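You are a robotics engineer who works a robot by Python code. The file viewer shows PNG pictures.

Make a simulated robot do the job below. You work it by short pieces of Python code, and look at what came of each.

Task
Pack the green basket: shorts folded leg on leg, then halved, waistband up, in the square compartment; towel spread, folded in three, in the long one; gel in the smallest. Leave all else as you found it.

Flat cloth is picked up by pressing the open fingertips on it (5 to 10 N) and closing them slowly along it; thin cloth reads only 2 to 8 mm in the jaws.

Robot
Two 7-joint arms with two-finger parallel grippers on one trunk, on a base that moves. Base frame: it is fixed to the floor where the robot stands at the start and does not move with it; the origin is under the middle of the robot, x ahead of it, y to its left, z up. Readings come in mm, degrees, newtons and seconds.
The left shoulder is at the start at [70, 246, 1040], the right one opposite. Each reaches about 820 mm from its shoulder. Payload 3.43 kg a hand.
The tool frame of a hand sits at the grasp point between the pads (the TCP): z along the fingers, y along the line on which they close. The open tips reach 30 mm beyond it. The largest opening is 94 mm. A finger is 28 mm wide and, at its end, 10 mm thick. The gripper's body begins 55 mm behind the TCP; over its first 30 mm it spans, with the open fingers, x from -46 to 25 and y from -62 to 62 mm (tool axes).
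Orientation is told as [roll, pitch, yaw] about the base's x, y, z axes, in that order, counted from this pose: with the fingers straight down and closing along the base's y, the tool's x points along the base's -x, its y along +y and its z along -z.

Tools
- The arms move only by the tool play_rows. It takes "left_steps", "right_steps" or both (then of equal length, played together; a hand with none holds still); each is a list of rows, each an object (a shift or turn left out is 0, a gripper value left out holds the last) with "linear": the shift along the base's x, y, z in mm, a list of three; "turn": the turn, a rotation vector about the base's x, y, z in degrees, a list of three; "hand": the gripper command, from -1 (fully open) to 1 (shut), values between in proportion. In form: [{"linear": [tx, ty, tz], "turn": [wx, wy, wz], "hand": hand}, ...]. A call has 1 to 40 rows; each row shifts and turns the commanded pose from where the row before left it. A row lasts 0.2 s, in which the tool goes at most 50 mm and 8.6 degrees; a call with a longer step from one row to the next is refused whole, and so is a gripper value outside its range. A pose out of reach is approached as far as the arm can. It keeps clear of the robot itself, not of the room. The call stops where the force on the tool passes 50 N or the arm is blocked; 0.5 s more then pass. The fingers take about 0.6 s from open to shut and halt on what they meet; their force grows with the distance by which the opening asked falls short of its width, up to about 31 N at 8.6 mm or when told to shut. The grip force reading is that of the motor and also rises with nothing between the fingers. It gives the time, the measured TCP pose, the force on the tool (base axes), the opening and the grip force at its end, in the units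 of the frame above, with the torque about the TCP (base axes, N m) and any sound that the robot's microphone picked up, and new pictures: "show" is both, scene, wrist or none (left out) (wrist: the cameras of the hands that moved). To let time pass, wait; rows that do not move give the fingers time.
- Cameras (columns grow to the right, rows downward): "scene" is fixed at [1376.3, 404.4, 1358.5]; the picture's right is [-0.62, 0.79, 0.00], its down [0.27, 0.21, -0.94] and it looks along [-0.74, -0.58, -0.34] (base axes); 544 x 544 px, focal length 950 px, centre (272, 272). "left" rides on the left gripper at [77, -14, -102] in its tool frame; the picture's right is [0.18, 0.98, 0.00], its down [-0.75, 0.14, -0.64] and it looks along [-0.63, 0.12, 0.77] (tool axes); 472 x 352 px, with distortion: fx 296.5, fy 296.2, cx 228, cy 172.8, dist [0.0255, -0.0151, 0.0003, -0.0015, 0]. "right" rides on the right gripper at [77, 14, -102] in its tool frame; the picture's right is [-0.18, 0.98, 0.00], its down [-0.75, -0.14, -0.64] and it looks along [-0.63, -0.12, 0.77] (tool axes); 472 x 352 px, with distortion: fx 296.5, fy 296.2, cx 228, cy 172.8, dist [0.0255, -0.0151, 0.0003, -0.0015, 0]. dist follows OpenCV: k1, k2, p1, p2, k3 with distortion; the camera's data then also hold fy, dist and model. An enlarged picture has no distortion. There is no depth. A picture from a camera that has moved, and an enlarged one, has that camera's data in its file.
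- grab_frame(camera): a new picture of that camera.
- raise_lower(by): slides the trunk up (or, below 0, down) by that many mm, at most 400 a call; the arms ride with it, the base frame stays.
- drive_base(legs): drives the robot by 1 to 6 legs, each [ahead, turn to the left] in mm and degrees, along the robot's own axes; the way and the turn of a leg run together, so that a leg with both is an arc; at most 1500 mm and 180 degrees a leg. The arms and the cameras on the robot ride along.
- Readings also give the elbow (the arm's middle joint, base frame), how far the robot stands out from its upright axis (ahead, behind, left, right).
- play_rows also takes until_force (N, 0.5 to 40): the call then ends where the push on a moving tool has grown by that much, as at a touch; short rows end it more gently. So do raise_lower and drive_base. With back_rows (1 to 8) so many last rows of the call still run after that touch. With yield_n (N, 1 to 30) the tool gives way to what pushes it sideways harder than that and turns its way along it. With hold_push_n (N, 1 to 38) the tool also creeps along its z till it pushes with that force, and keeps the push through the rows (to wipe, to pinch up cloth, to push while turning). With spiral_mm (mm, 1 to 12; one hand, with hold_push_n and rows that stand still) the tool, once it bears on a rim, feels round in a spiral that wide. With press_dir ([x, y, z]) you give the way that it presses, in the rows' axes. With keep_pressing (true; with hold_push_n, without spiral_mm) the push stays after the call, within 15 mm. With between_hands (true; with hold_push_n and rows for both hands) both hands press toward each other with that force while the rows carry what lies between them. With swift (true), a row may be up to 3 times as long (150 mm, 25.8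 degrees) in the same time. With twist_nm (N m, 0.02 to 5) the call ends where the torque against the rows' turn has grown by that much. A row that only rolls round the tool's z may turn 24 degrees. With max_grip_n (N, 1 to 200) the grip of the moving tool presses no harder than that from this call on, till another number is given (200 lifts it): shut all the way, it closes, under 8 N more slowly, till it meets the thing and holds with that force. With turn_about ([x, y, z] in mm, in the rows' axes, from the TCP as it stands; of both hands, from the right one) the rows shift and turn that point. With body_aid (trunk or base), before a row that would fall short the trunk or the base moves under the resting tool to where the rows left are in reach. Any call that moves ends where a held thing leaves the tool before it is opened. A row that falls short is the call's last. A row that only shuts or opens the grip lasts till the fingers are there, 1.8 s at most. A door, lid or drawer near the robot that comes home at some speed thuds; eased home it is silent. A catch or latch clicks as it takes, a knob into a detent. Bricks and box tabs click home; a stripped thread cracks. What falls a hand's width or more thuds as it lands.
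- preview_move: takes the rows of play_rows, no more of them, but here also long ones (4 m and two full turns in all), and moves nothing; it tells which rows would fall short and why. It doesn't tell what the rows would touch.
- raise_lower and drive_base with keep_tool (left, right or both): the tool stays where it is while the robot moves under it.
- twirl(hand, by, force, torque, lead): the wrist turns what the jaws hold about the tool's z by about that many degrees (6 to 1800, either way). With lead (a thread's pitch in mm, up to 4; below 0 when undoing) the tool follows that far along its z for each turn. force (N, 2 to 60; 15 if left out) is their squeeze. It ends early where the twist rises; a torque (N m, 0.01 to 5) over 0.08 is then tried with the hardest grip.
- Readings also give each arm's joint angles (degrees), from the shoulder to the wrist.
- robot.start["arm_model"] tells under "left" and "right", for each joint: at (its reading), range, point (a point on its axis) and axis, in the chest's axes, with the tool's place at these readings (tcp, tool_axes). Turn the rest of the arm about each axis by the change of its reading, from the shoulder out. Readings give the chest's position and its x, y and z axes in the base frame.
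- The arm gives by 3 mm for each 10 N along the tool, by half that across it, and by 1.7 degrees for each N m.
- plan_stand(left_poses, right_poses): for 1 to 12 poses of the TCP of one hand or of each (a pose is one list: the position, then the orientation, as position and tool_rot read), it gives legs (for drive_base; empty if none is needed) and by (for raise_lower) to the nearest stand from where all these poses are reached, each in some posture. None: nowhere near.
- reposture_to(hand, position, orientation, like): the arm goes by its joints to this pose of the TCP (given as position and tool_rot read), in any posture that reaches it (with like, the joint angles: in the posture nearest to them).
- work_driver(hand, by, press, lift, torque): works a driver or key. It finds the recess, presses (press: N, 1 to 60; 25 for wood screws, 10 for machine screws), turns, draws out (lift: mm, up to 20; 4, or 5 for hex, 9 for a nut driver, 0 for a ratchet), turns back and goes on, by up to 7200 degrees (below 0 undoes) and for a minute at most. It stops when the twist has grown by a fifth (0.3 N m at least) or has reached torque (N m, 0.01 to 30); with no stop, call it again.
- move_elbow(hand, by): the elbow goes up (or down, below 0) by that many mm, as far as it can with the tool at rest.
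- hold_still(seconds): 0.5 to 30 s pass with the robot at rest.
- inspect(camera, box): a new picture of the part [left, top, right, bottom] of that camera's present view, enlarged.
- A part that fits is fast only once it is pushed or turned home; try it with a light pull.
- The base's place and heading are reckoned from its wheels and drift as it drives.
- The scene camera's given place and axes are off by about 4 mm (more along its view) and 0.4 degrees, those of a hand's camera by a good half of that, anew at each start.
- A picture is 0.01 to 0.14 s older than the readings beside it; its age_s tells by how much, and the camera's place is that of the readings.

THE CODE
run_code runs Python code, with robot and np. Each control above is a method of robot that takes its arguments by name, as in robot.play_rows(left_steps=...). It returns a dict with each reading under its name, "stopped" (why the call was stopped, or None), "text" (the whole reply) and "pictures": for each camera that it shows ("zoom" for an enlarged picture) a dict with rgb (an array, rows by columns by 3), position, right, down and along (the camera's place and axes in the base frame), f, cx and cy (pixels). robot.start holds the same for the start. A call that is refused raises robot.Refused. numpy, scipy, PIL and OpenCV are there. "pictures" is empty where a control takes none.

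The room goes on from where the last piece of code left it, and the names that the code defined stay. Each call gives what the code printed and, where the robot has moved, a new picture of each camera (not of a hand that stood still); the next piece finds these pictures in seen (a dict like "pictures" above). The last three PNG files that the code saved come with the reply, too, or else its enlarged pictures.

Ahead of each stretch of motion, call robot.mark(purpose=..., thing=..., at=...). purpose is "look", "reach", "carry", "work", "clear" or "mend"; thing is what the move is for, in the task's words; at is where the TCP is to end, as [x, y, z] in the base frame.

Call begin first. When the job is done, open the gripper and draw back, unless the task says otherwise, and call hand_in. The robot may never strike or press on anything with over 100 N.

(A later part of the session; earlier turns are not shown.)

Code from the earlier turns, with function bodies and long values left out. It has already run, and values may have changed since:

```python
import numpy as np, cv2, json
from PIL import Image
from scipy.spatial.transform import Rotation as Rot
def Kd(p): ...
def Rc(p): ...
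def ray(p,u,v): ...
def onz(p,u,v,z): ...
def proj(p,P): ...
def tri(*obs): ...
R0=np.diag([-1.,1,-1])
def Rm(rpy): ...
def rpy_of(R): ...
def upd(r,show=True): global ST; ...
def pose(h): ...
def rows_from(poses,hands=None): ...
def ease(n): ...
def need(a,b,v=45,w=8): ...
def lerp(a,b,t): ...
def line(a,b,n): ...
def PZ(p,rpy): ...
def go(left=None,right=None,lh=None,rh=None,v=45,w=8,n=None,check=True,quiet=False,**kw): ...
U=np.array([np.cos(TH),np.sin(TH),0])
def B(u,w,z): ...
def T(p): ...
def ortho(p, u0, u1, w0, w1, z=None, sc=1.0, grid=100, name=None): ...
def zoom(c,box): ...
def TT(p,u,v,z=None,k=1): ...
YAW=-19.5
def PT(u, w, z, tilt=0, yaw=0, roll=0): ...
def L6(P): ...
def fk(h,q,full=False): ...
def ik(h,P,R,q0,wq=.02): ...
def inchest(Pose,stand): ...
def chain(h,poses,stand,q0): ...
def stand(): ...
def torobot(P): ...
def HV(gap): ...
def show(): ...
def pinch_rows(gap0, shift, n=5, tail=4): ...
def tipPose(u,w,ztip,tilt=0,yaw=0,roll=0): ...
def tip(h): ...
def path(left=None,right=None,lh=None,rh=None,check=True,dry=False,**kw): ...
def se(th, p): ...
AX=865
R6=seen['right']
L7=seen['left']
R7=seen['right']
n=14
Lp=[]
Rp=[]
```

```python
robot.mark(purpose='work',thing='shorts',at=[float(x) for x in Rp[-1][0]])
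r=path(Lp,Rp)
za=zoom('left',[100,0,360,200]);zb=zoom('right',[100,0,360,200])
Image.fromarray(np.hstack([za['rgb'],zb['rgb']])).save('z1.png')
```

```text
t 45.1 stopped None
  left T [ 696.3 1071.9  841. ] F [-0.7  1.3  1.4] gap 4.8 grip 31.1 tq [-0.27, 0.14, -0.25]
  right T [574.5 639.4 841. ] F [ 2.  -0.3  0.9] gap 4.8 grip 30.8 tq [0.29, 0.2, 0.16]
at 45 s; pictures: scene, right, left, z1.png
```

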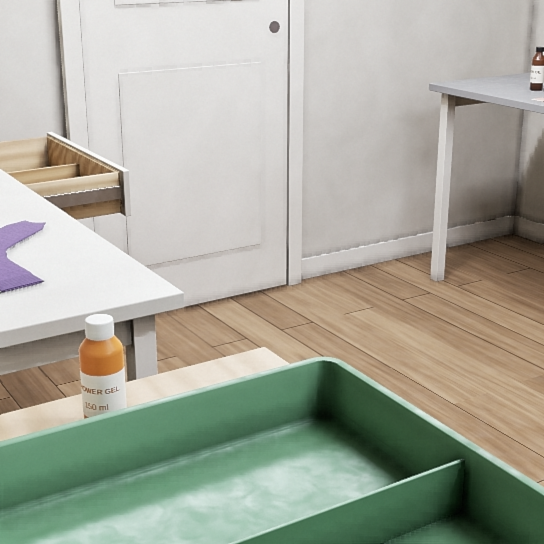

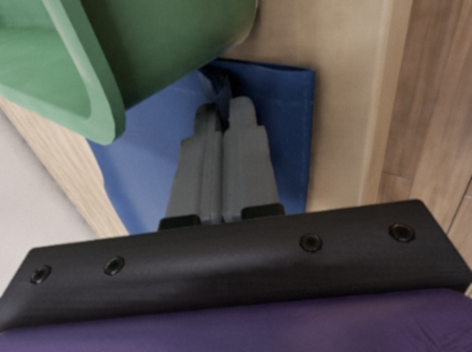

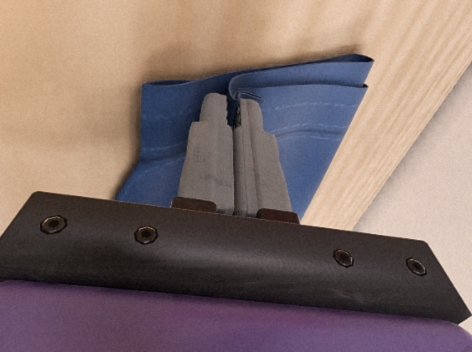

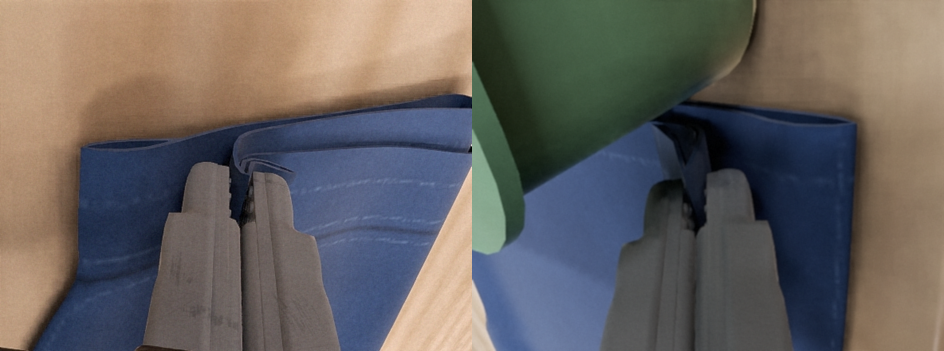

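```python
L8=seen['left'];R8=seen['right']
print('waist corner',TT(L8,143,84,803),'fold at waist',TT(L8,373,60,808),TT(L8,373,60,815),'tip',tip('left'))
print('hem corner',TT(R8,314,70,803),'tip',tip('right'))
```

```text
waist corner [ 677. 1093.  803.] fold at waist [ 875. 1087.  808.] [ 857. 1092.  815.] tip [ 715.6 1071.9  818. ]
hem corner [554. 615. 803.] tip [593.7 639.3 818. ]
at 45 s; pictures: none, as the robot has not moved
```

```python
pl,Rl=pose('left');pr,Rr=pose('right')
offs=[(4,4),(9,8),(5,8),(-5,8),(-17,8),(-27,9)]
gaps=[16,30,30,30,30,30]
Lp=[(pl+U*a+[0,0,b],Rl) for a,b in offs];Rp=[(pr+U*a+[0,0,b],Rr) for a,b in offs]
robot.mark(purpose='clear',thing='shorts',at=[float(x) for x in Rp[-1][0]])
r=path(Lp,Rp,[HV(g) for g in gaps],[HV(g) for g in gaps])
za=zoom('left',[100,0,360,200]);zb=zoom('right',[100,0,360,200])
Image.fromarray(np.hstack([za['rgb'],zb['rgb']])).save('z1.png')
```

```text
PREVIEW right hand would fall short: row 6 (row 6: joint 4 at its end (1 is at the shoulder); short by 5.0 mm and 0.0 degrees; the last pose is in reach with the trunk moved by 50.0 mm; with body_aid the robot looks for a place from which the rows are in reach)
at 45 s; pictures: scene, z1.png
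```

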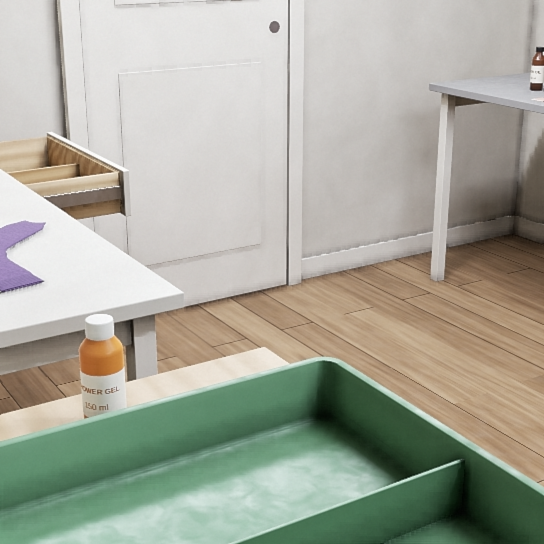

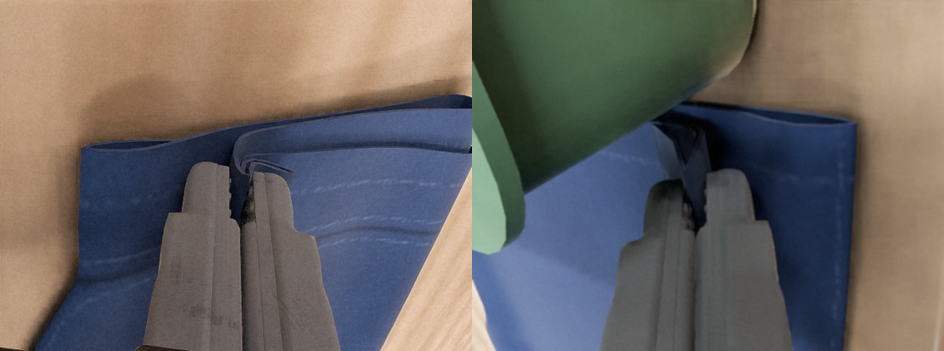

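```python
tl_,tr_=tip('left'),tip('right')
seq=[(4,822,40,16),(9,826,39,30),(5,825,33,30),(-4,823,26,30),(-15,821,20,30),(-27,819,14,30)]
Lp=[tipPose(tl_[0]+a,tl_[1],z,t,-90) for a,z,t,g in seq];Rp=[tipPose(tr_[0]+a,tr_[1],z,t,90) for a,z,t,g in seq]
hv=[HV(x[3]) for x in seq]
robot.mark(purpose='clear',thing='shorts',at=[float(x) for x in Rp[-1][0]])
r=path(Lp,Rp,hv,hv)
def both(box=[100,0,360,200]):
    za=zoom('left',box);zb=zoom('right',box)
    Image.fromarray(np.hstack([za['rgb'],zb['rgb']])).save('z1.png');return za,zb
za,zb=both()
```

```text
t 47.1 stopped None
  left T [ 681.5 1071.9  848.3] F [0.7 0.8 0.6] gap 29.8 grip 0.3 tq [-0.08, 0.1, -0.03]
  right T [559.5 639.1 848.6] F [ 0.7 -0.5  0.8] gap 29.8 grip 0.1 tq [0.11, 0.1, 0.02]
at 47 s; pictures: scene, right, left, z1.png
```

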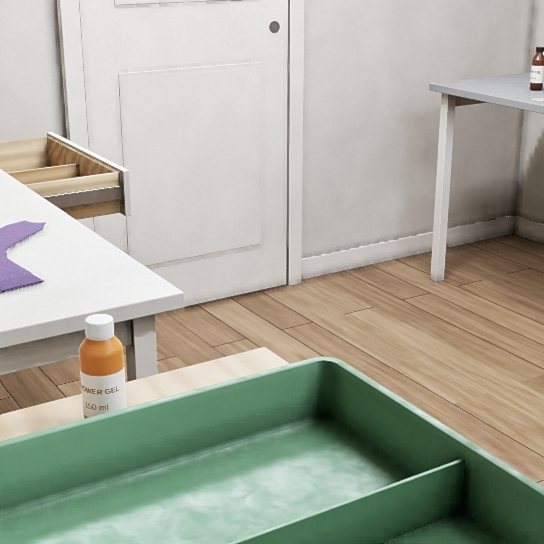

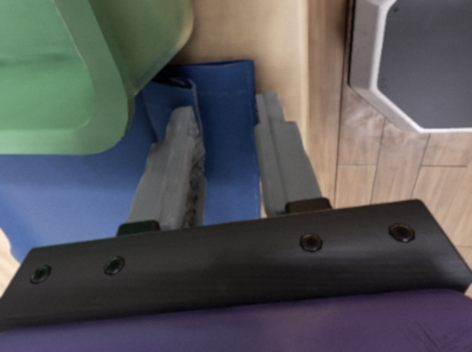

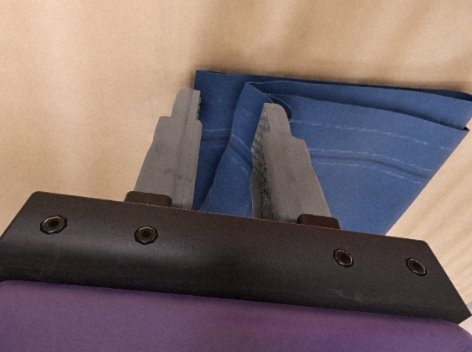

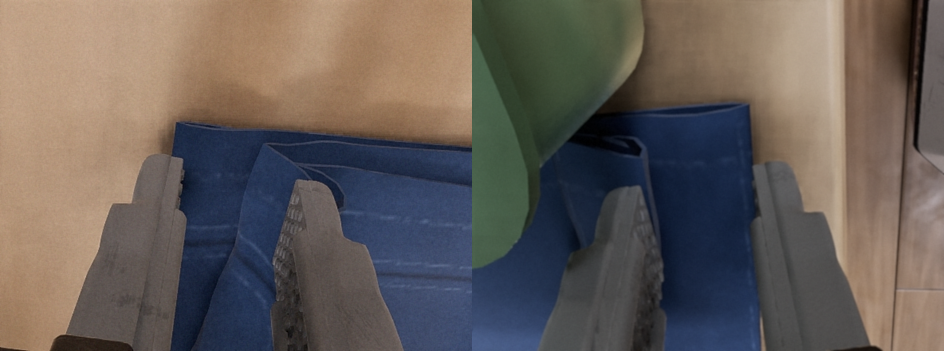

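```python
def onw(p,u,v,w):
    o,r=ray(p,u,v);o=T(o);r=T(r);return (o+r*(w-o[1])/r[1]).round(1)
def onu(p,u,v,uu):
    o,r=ray(p,u,v);o=T(o);r=T(r);return (o+r*(uu-o[0])/r[0]).round(1)
za=zoom('left',[180,55,330,150]);zb=zoom('right',[130,45,280,140])
Image.fromarray(za['rgb']).resize((944,704),Image.LANCZOS).save('z1.png');Image.fromarray(zb['rgb']).resize((944,704),Image.LANCZOS).save('z2.png')
L9=seen['left'];R9=seen['right']
for px in[(196,71),(247,82),(290,111),(273,96),(471,98),(470,128),(400,90),(400,100),(400,118)]: print(px,onw(L9,*px,1089))
for px in[(253,60),(192,80),(170,80),(146,84),(170,66)]: print(px,onw(R9,*px,615))
```

```text
(196, 71) [ 674.3 1089.   796. ]
(247, 82) [ 699.7 1089.   804.7]
(290, 111) [ 712.4 1089.   833.2]
(273, 96) [ 709.2 1089.   818.9]
(471, 98) [ 862.7 1089.   804.5]
(470, 128) [ 817.2 1089.   843.4]
(400, 90) [ 804.8 1089.   800.2]
(400, 100) [ 792.9 1089.   814.5]
(400, 118) [ 775.4 1089.   835.6]
(253, 60) [553.4 615.  803.5]
(192, 80) [579.1 615.  821.3]
(170, 80) [591.3 615.  819.3]
(146, 84) [603.2 615.  821.8]
(170, 66) [598.9 615.  801. ]
at 47 s; pictures: z1.png, z2.png
```

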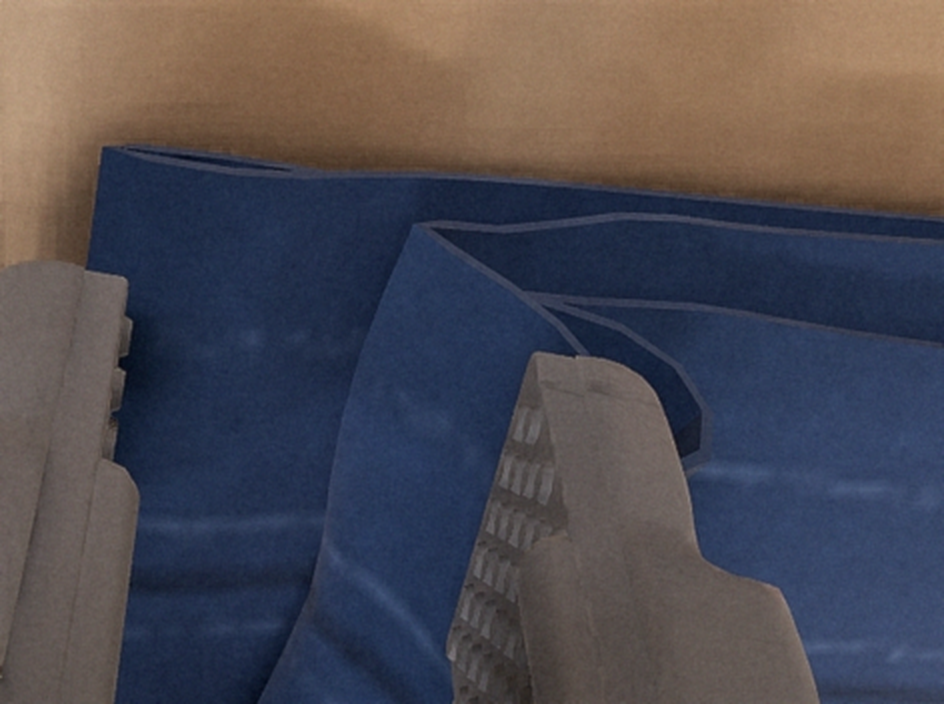

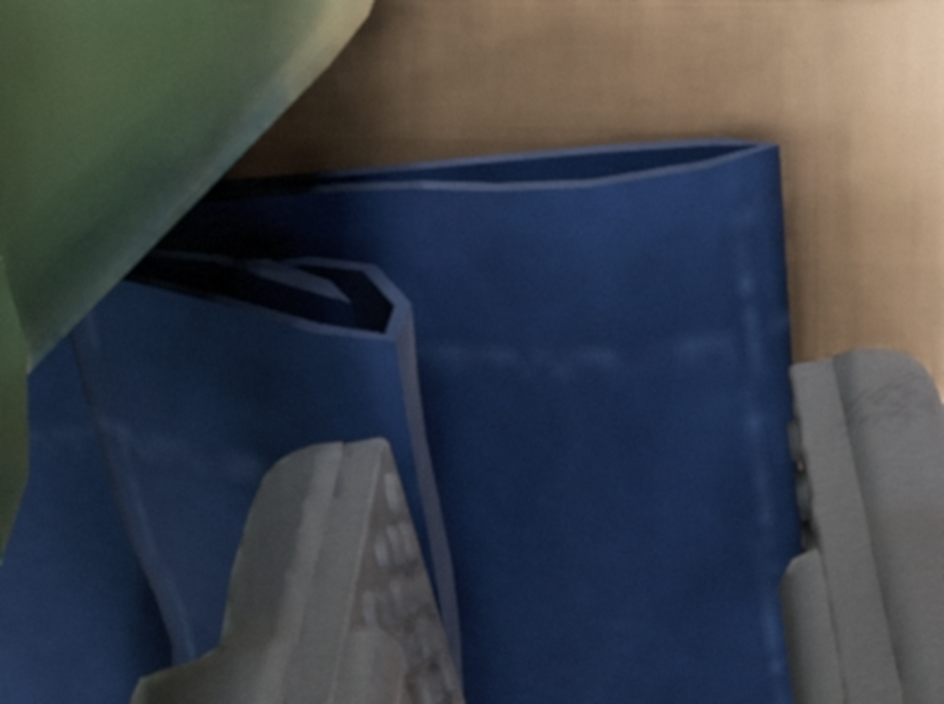

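```python
def farTip(u,w,z,t,yaw,gap=30):
    e=gap/2+5;return tipPose(u-e*np.cos(np.radians(t)),w,z-e*np.sin(np.radians(t)),t,yaw)
seq=[(-5,825,7),(-2,824,0),(0,820,-6),(0,815,-8),(-6,812.5,-8),(-14,812,-8),(-23,811,-8),(-32,810,-8),(-41,809,-8),(-50,808.5,-8),(-58,809,-8),(-66,816,-6),(-70,835,-3),(-68,865,0)]
Lp=[farTip(717+a,1072,z,t,-90) for a,z,t in seq];Rp=[farTip(599+a,639,z,t,90) for a,z,t in seq]
robot.mark(purpose='work',thing='shorts',at=[float(x) for x in Rp[-4][0]])
r=path(Lp,Rp)
za,zb=both([100,0,460,260])
```

```text
t 50.4 stopped None
  left T [ 629.  1071.6  894.6] F [-0.9  1.2 -0.1] gap 29.8 grip 0.1 tq [-0.21, -0.08, -0.01]
  right T [510.9 639.1 894.2] F [0.4 0.3 0.8] gap 29.8 grip 0.1 tq [-0.01, 0.05, -0.01]
at 50 s; pictures: scene, right, left, z1.png
```

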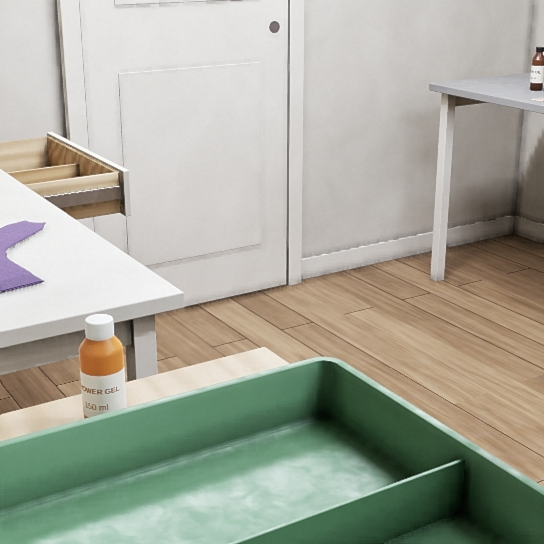

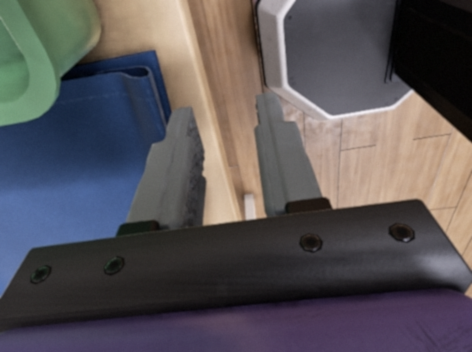

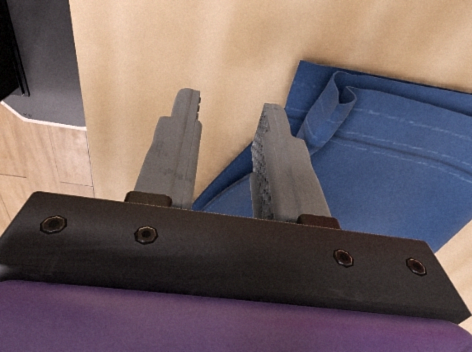

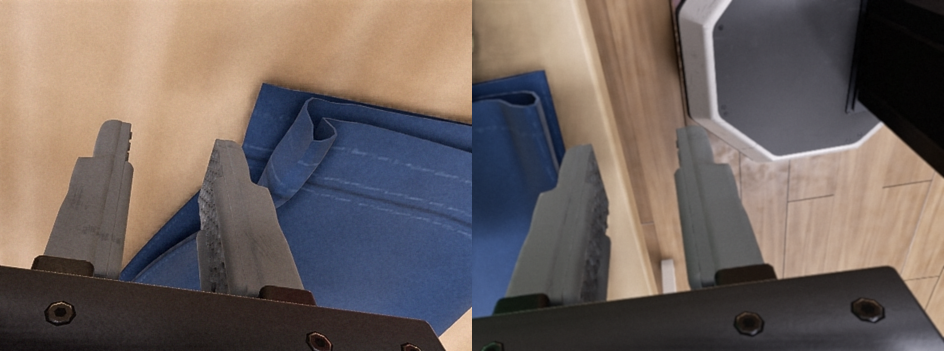

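```python
L10=seen['left'];R10=seen['right']
za=zoom('left',[270,45,420,175]);zb=zoom('right',[50,35,200,150])
Image.fromarray(za['rgb']).resize((944,704),Image.LANCZOS).save('z1.png');Image.fromarray(zb['rgb']).resize((944,704),Image.LANCZOS).save('z2.png')
ortho(L10,600,900,850,1130,z=808,sc=3,grid=20,name='o1.png')
```

```text
at 50 s; pictures: z1.png, z2.png, o1.png
```

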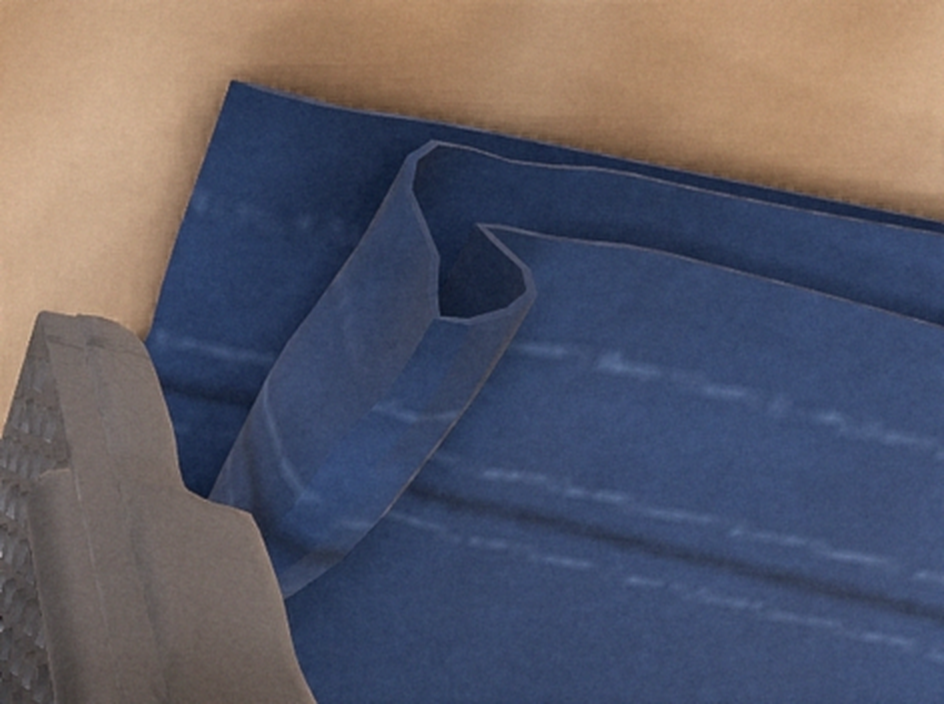

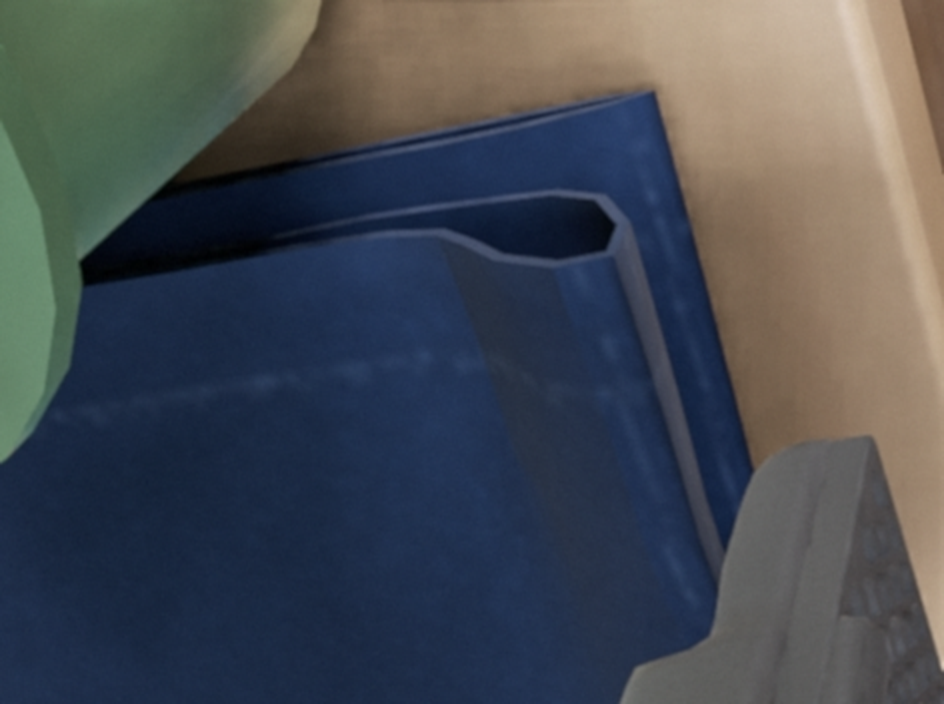

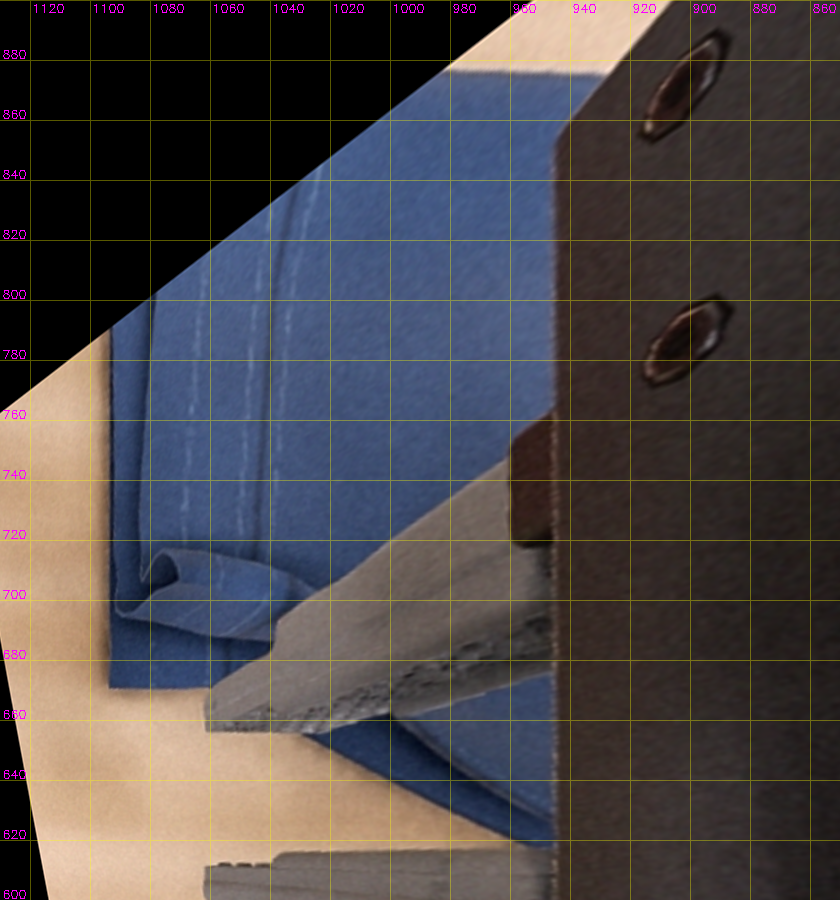

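```python
from scipy.interpolate import CubicSpline,PchipInterpolator
def spline(keys,n):
    # keys: list of (u,w,z,tilt,yaw[,roll]) for the TCP, first = start; returns n+1 param rows by eased arc length
    K=np.array([list(k)+[0]*(6-len(k)) for k in keys],float)
    d=np.r_[0,np.cumsum(np.maximum(np.linalg.norm(np.diff(K[:,:3],axis=0),axis=1),5*np.abs(np.diff(K[:,3:],axis=0)).max(1))+1e-6)]
    f=PchipInterpolator(d/d[-1],K) if len(K)>2 else (lambda t:K[0]+np.outer(t,K[1]-K[0]))
    return f(ease(n))
def cur(h,yaw_hint=0):
    p,R=pose(h);M=Rot.from_euler('z',-YAW,degrees=True).as_matrix()@R@R0.T
    a,b,c=Rot.from_matrix(M).as_euler('YXZ',degrees=True)
    c=yaw_hint+(c-yaw_hint+180)%360-180
    return list(T(p))+[-a,c,b]
def via(h,keys,n):
    return [PT(*k) for k in spline([cur(h,keys[0][4])]+list(keys),n)[1:]]
robot.mark(purpose='reach',thing='shorts',at=[float(x) for x in B(850,853,836)])
r=upd(robot.drive_base(legs=[[50,0]]),False);print(stand());show()
n=15
Lp=via('left',[(760,1000,1000,0,-130),(850,853,1010,0,-180)],n)
Rp=via('right',[(575,700,985,0,55),(622,853,1010,0,0)],n)
path(Lp,Rp,dry=True)
r=path(Lp,Rp,HV(64),HV(64))
```

```text
[ 259.6  824.7   -0.1 1191.1]
  left T [ 679.7 1070.7  894.3] F [ 0.5  0.9 -0.1] gap 29.8 grip 0.0 tq [-0.11, 0.11, -0.01]
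  right T [560.6 637.9 894.4] F [ 0.4 -0.3  0.6] gap 29.8 grip 0.0 tq [0.05, 0.05, 0.0]
rows 15 max 28.6 6.4 every row is in reach
t 55.7 stopped None
  left T [ 849.6  853.2 1009.9] F [-0.7  0.7 -0.3] gap 63.7 grip 0.1 tq [-0.12, -0.05, 0.0]
  right T [ 622.5  853.3 1010. ] F [ 0.7 -0.1  0.7] gap 63.7 grip 0.1 tq [0.04, 0.08, 0.0]
at 56 s; pictures: scene, right, left
```

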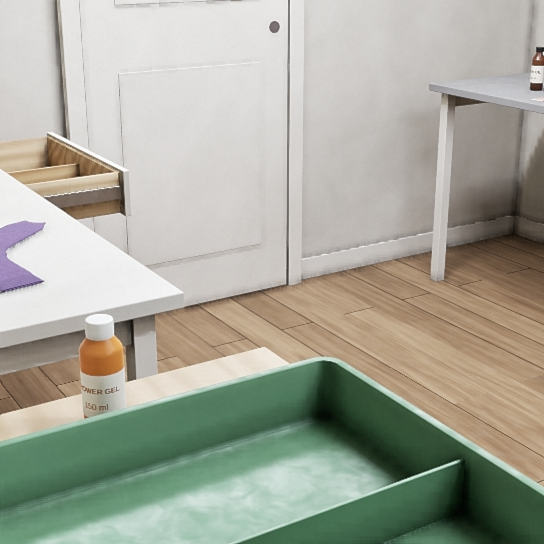

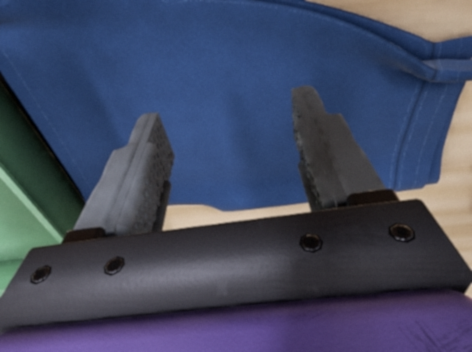

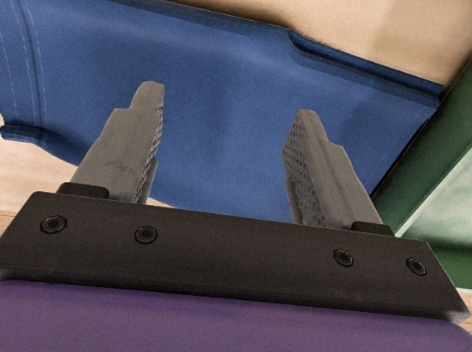

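```python
L11=seen['left'];R11=seen['right']
ortho(L11,500,950,560,1150,z=807,sc=1.7,grid=50,name='o1.png');ortho(R11,500,950,560,1150,z=807,sc=1.7,grid=50,name='o2.png')
za=zoom('left',[270,10,460,150]);Image.fromarray(za['rgb']).resize((944,704),Image.LANCZOS).save('z1.png')
```

```text
at 56 s; pictures: o1.png, o2.png, z1.png
```

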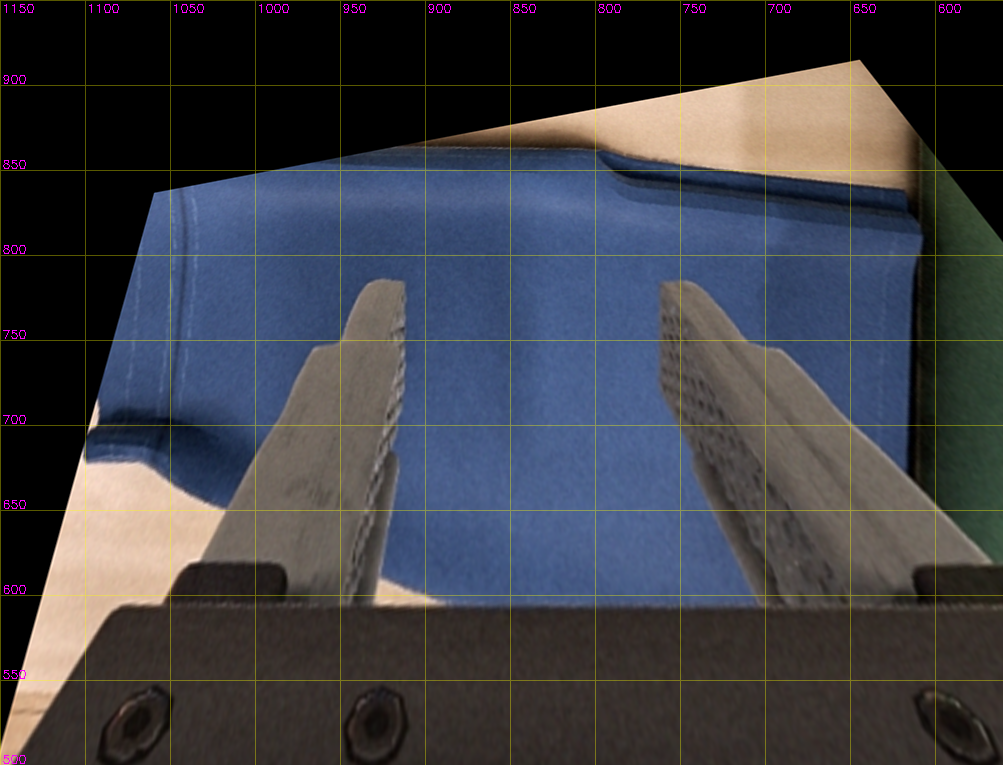

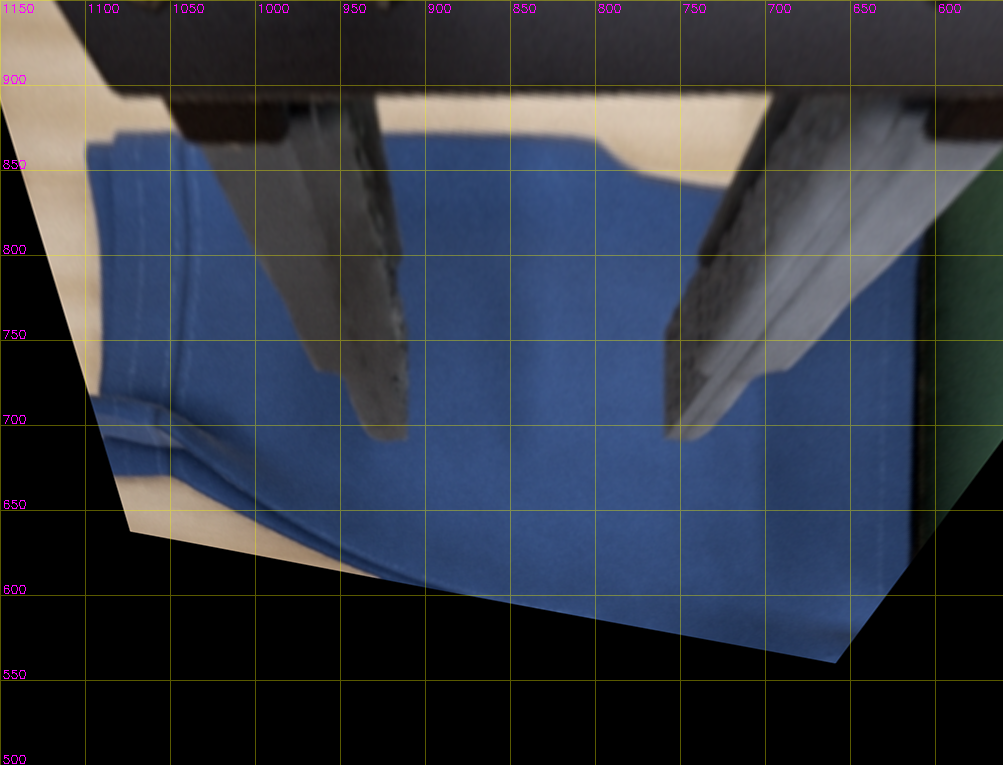

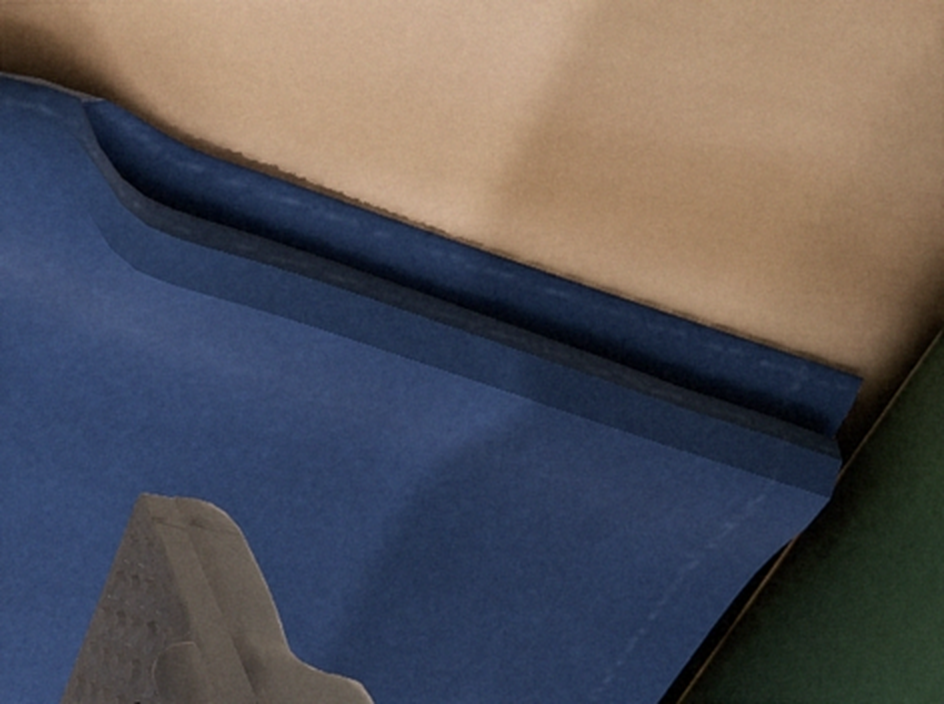

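```python
robot.mark(purpose='reach',thing='shorts',at=[float(x) for x in B(838,853,836)])
r=go(left=PT(838,853,846,0,-180),right=PT(616,853,846,0,0),v=40,quiet=True);show()
robot.mark(purpose='work',thing='shorts',at=[float(x) for x in B(838,853,836)])
rw=[{}]*6+pinch_rows(64,np.zeros(3),n=7,tail=3)
r=upd(robot.play_rows(left_steps=rw,right_steps=rw,hold_push_n=8),False);print(r['stopped']);show()
za,zb=both([100,0,360,200])
```

```text
left T [838.  852.8 845.6] F [-0.2  1.3  1. ] gap 63.7 grip 0.2 tq [-0.15, -0.01, 0.02]
  right T [615.7 853.  845.7] F [0.3 0.7 0.9] gap 63.7 grip 0.0 tq [-0.08, 0.08, 0.0]
None
  left T [837.5 852.7 835.3] F [-0.9  1.5  8.1] gap 6.1 grip 8.4 tq [-0.04, -0.07, -0.01]
  right T [615.8 853.5 836.9] F [2.3 0.7 7.4] gap 8.3 grip 18.2 tq [0.0, -0.03, 0.0]
at 67 s; pictures: scene, right, left, z1.png
```

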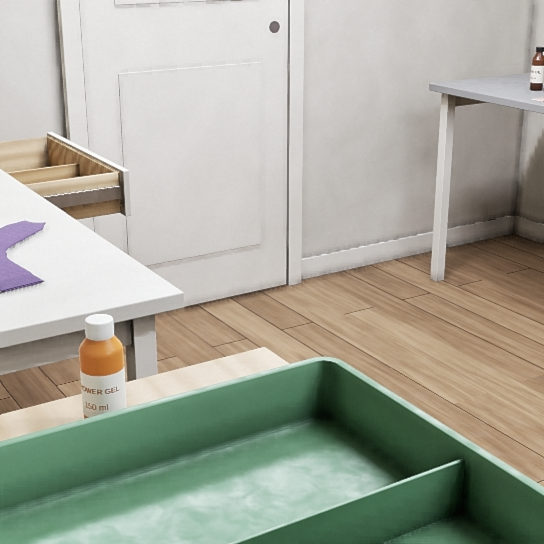

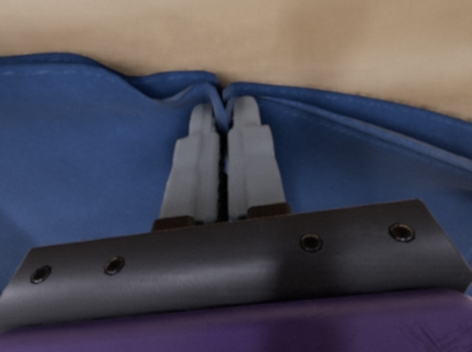

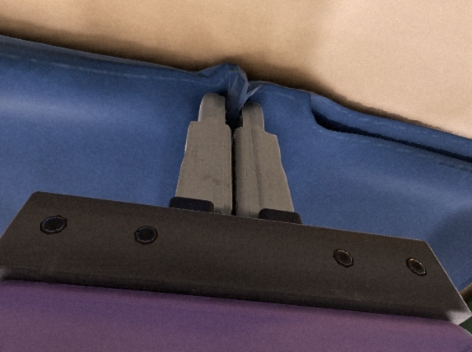

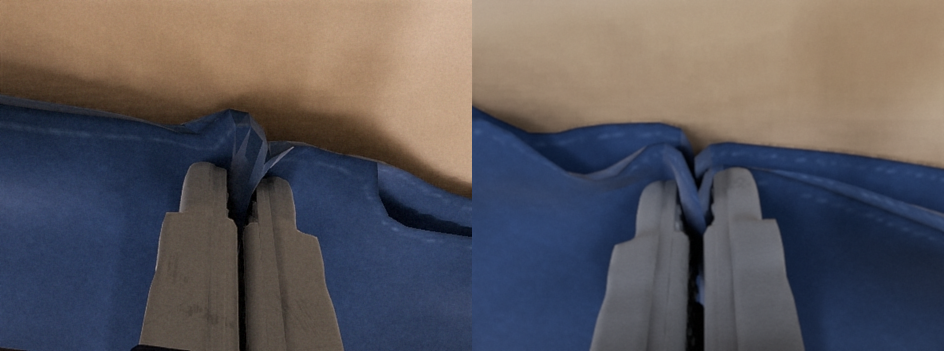

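```python
robot.mark(purpose='work',thing='shorts',at=[float(x) for x in B(838,853,1100)])
rw=[{'linear':[0,0,z]} for z in(6,10,14,14,10)]
r=upd(robot.play_rows(left_steps=rw,right_steps=rw),False);print(r['stopped']);show()
za,zb=both([100,0,360,200])
```

```text
None
  left T [838.5 853.  885.6] F [-1.7  1.1 -0.8] gap 3.8 grip 30.8 tq [-0.08, 0.17, -0.01]
  right T [616.3 853.4 887. ] F [ 2.2 -0.2 -0.4] gap 8.0 grip 17.0 tq [-0.02, -0.04, 0.0]
at 69 s; pictures: scene, right, left, z1.png
```

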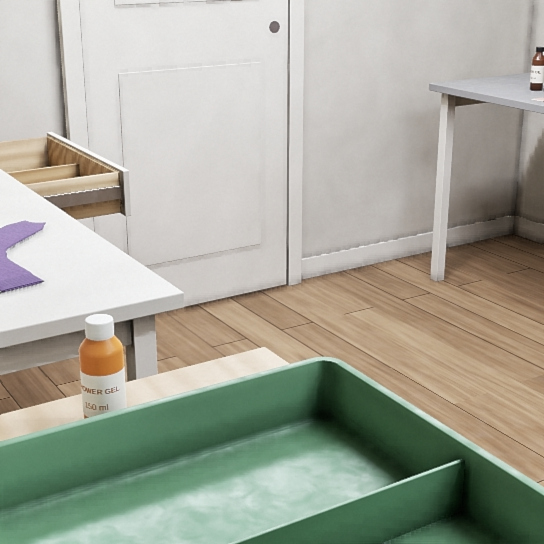

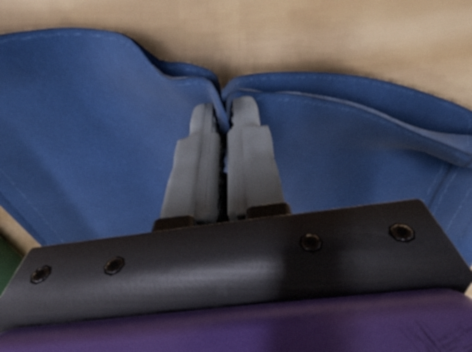

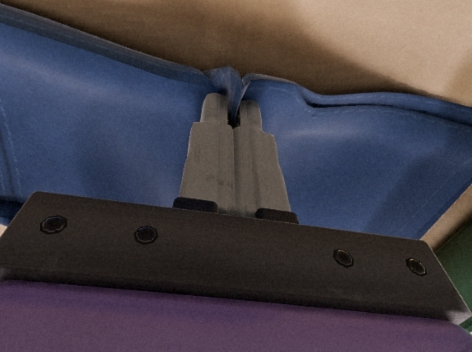

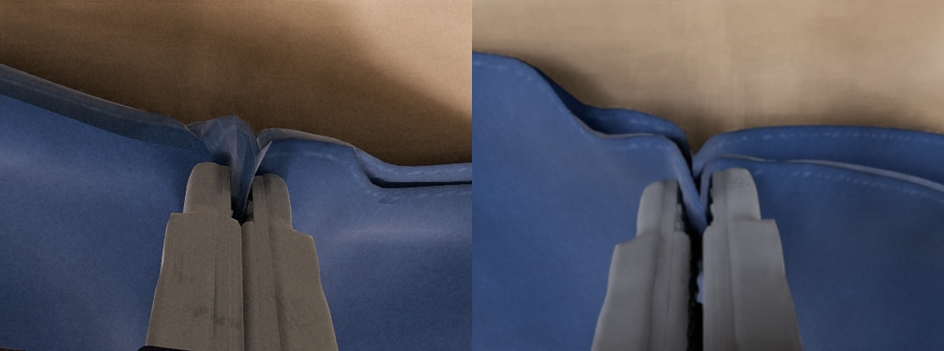

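```python
def pair(mu,mw,z,ang,half=111.1):
    # ang=0: left far (+u); ang=90: left at +w
    c,s_=np.cos(np.radians(ang)),np.sin(np.radians(ang))
    return PT(mu+half*c,mw+half*s_,z,0,-180+ang),PT(mu-half*c,mw-half*s_,z,0,ang)
zs=[897,915,937,960,983,1006,1029,1052,1075,1097,1117,1134,1147,1156,1162,1165,1166,1166,1166,1166,1166,1166,1166]
n=len(zs);e=np.r_[np.zeros(8),np.sin(np.linspace(0,np.pi/2,n-8+1)[1:])**2]
e=np.r_[np.zeros(8),np.cumsum([.3,.6,1,1,1,1,1,1,1,1,1,1,1,.6,.3])];e/=e[-1]
PP=[pair(727.4+(630-727.4)*k,853.2+(785-853.2)*k,z,90*k) for z,k in zip(zs,e)]
Lp=[p[0] for p in PP];Rp=[p[1] for p in PP]
robot.mark(purpose='carry',thing='shorts',at=[float(x) for x in B(880,557,850)])
path(Lp,Rp,dry=True)
r=path(Lp,Rp)
```

```text
rows 23 max 27.9 7.0 every row is in reach
t 73.9 stopped None
  left T [ 630.5  895.4 1166.3] F [-0.4 -2.3 -1.6] gap 3.8 grip 31.2 tq [-0.15, 0.03, -0.07]
  right T [ 630.2  673.6 1165.5] F [ 0.6  3.  -0.6] gap 6.7 grip 13.2 tq [0.05, 0.06, -0.04]
at 74 s; pictures: scene, right, left
```

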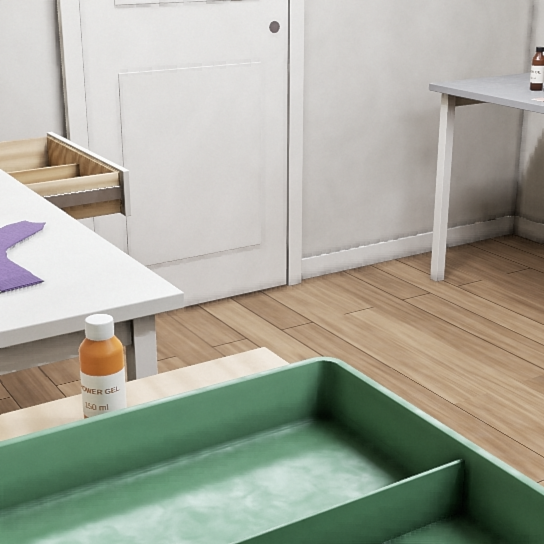

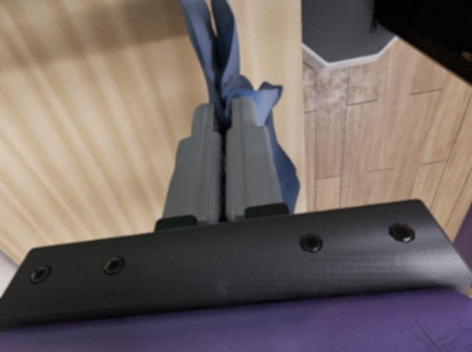

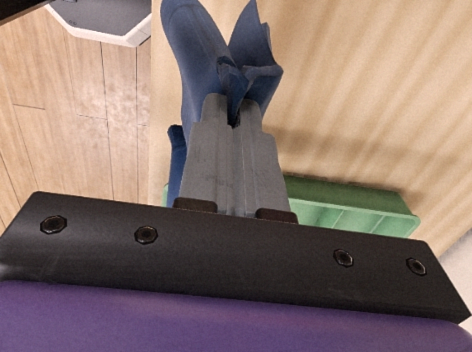

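```python
r=upd(robot.drive_base(legs=[[0,-91],[339,0],[0,91]]),False);print(r['stopped'],stand());show()
L12=robot.grab_frame(camera='left')['pictures']['left'];R12=robot.grab_frame(camera='right')['pictures']['right']
ortho(L12,500,1100,150,700,z=879,sc=1.5,grid=50,name='o1.png');ortho(R12,500,1100,150,700,z=879,sc=1.5,grid=50,name='o2.png')
```

```text
None [ 264.9  486.    -1.8 1191. ]
  left T [ 634.4  544.9 1166. ] F [-0.1 -0.7 -1. ] gap 3.8 grip 31.6 tq [-0.2, 0.09, -0.05]
  right T [ 626.8  322.4 1165.5] F [ 0.4  1.9 -0.2] gap 5.1 grip 30.9 tq [0.05, 0.03, -0.06]
at 85 s; pictures: scene, right, left, o1.png, o2.png
```

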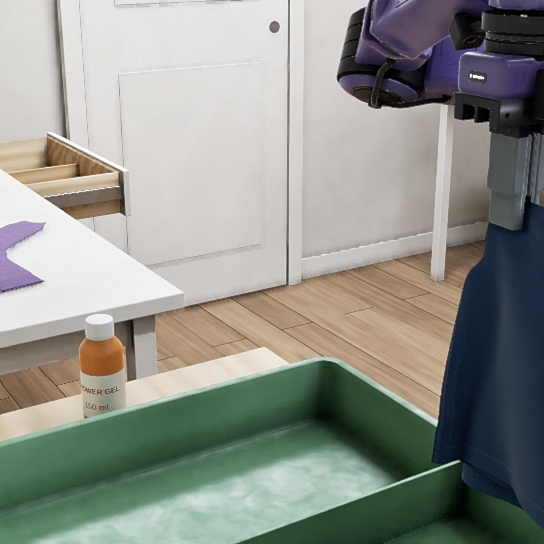

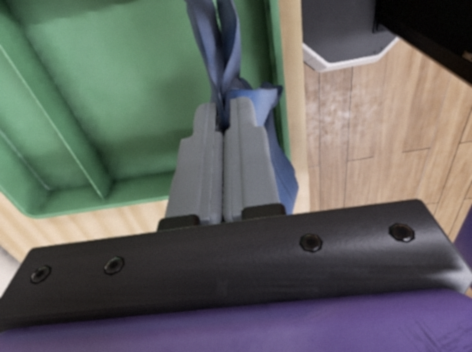

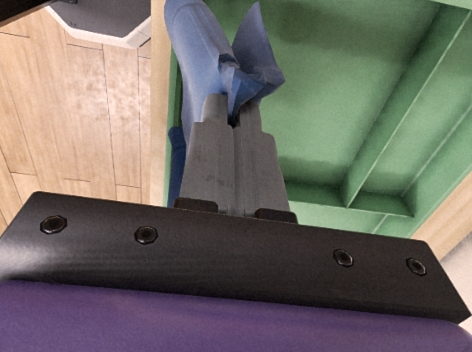

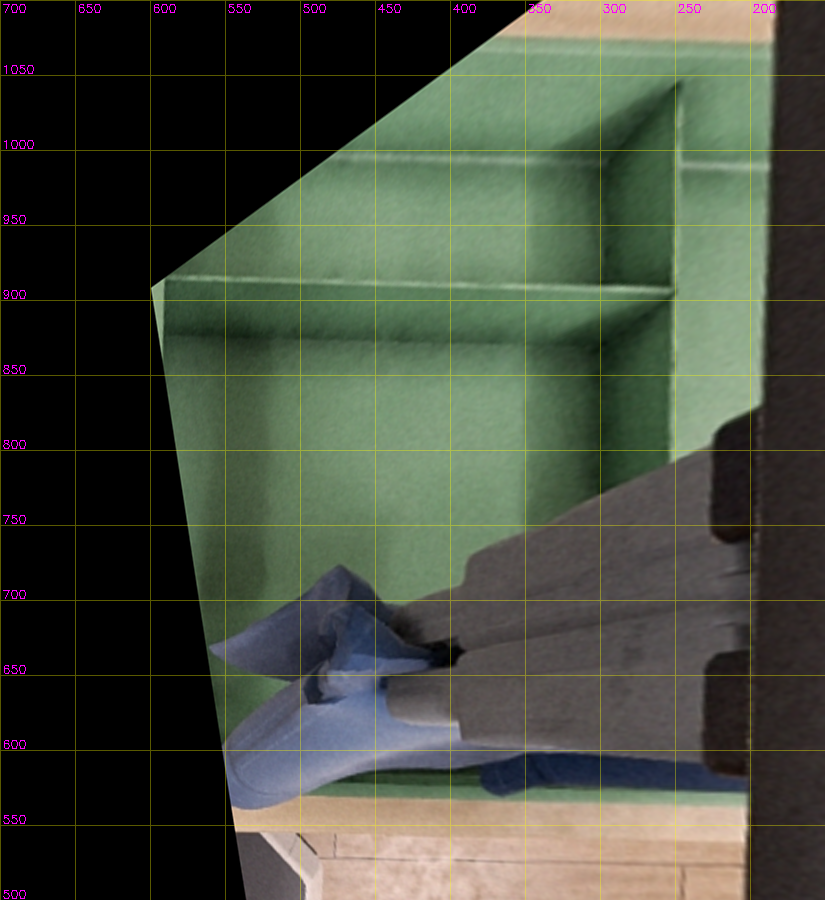

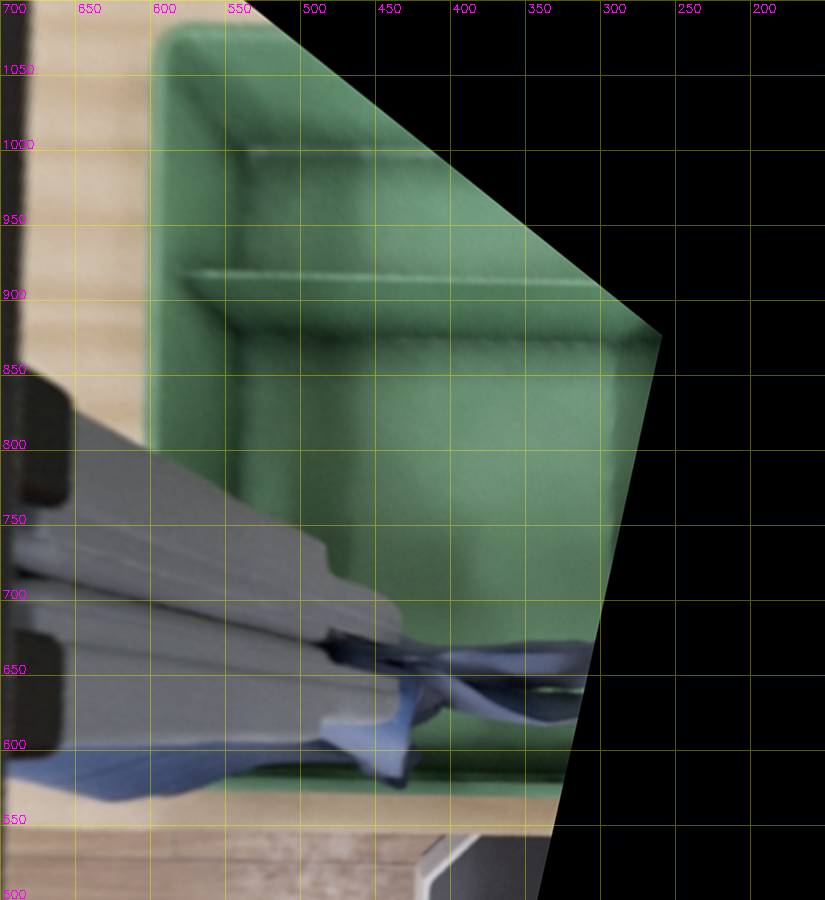

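```python
S12=robot.grab_frame(camera='scene')['pictures']['scene']
za=zoom('left',[300,120,460,240]);zb=zoom('right',[10,130,170,240]);zs_=zoom('scene',[364,364,544,544])
Image.fromarray(za['rgb']).resize((944,704),Image.LANCZOS).save('z1.png');Image.fromarray(zb['rgb']).resize((944,704),Image.LANCZOS).save('z2.png');Image.fromarray(zs_['rgb']).save('z3.png')
```

```text
at 86 s; pictures: z1.png, z2.png, z3.png
```

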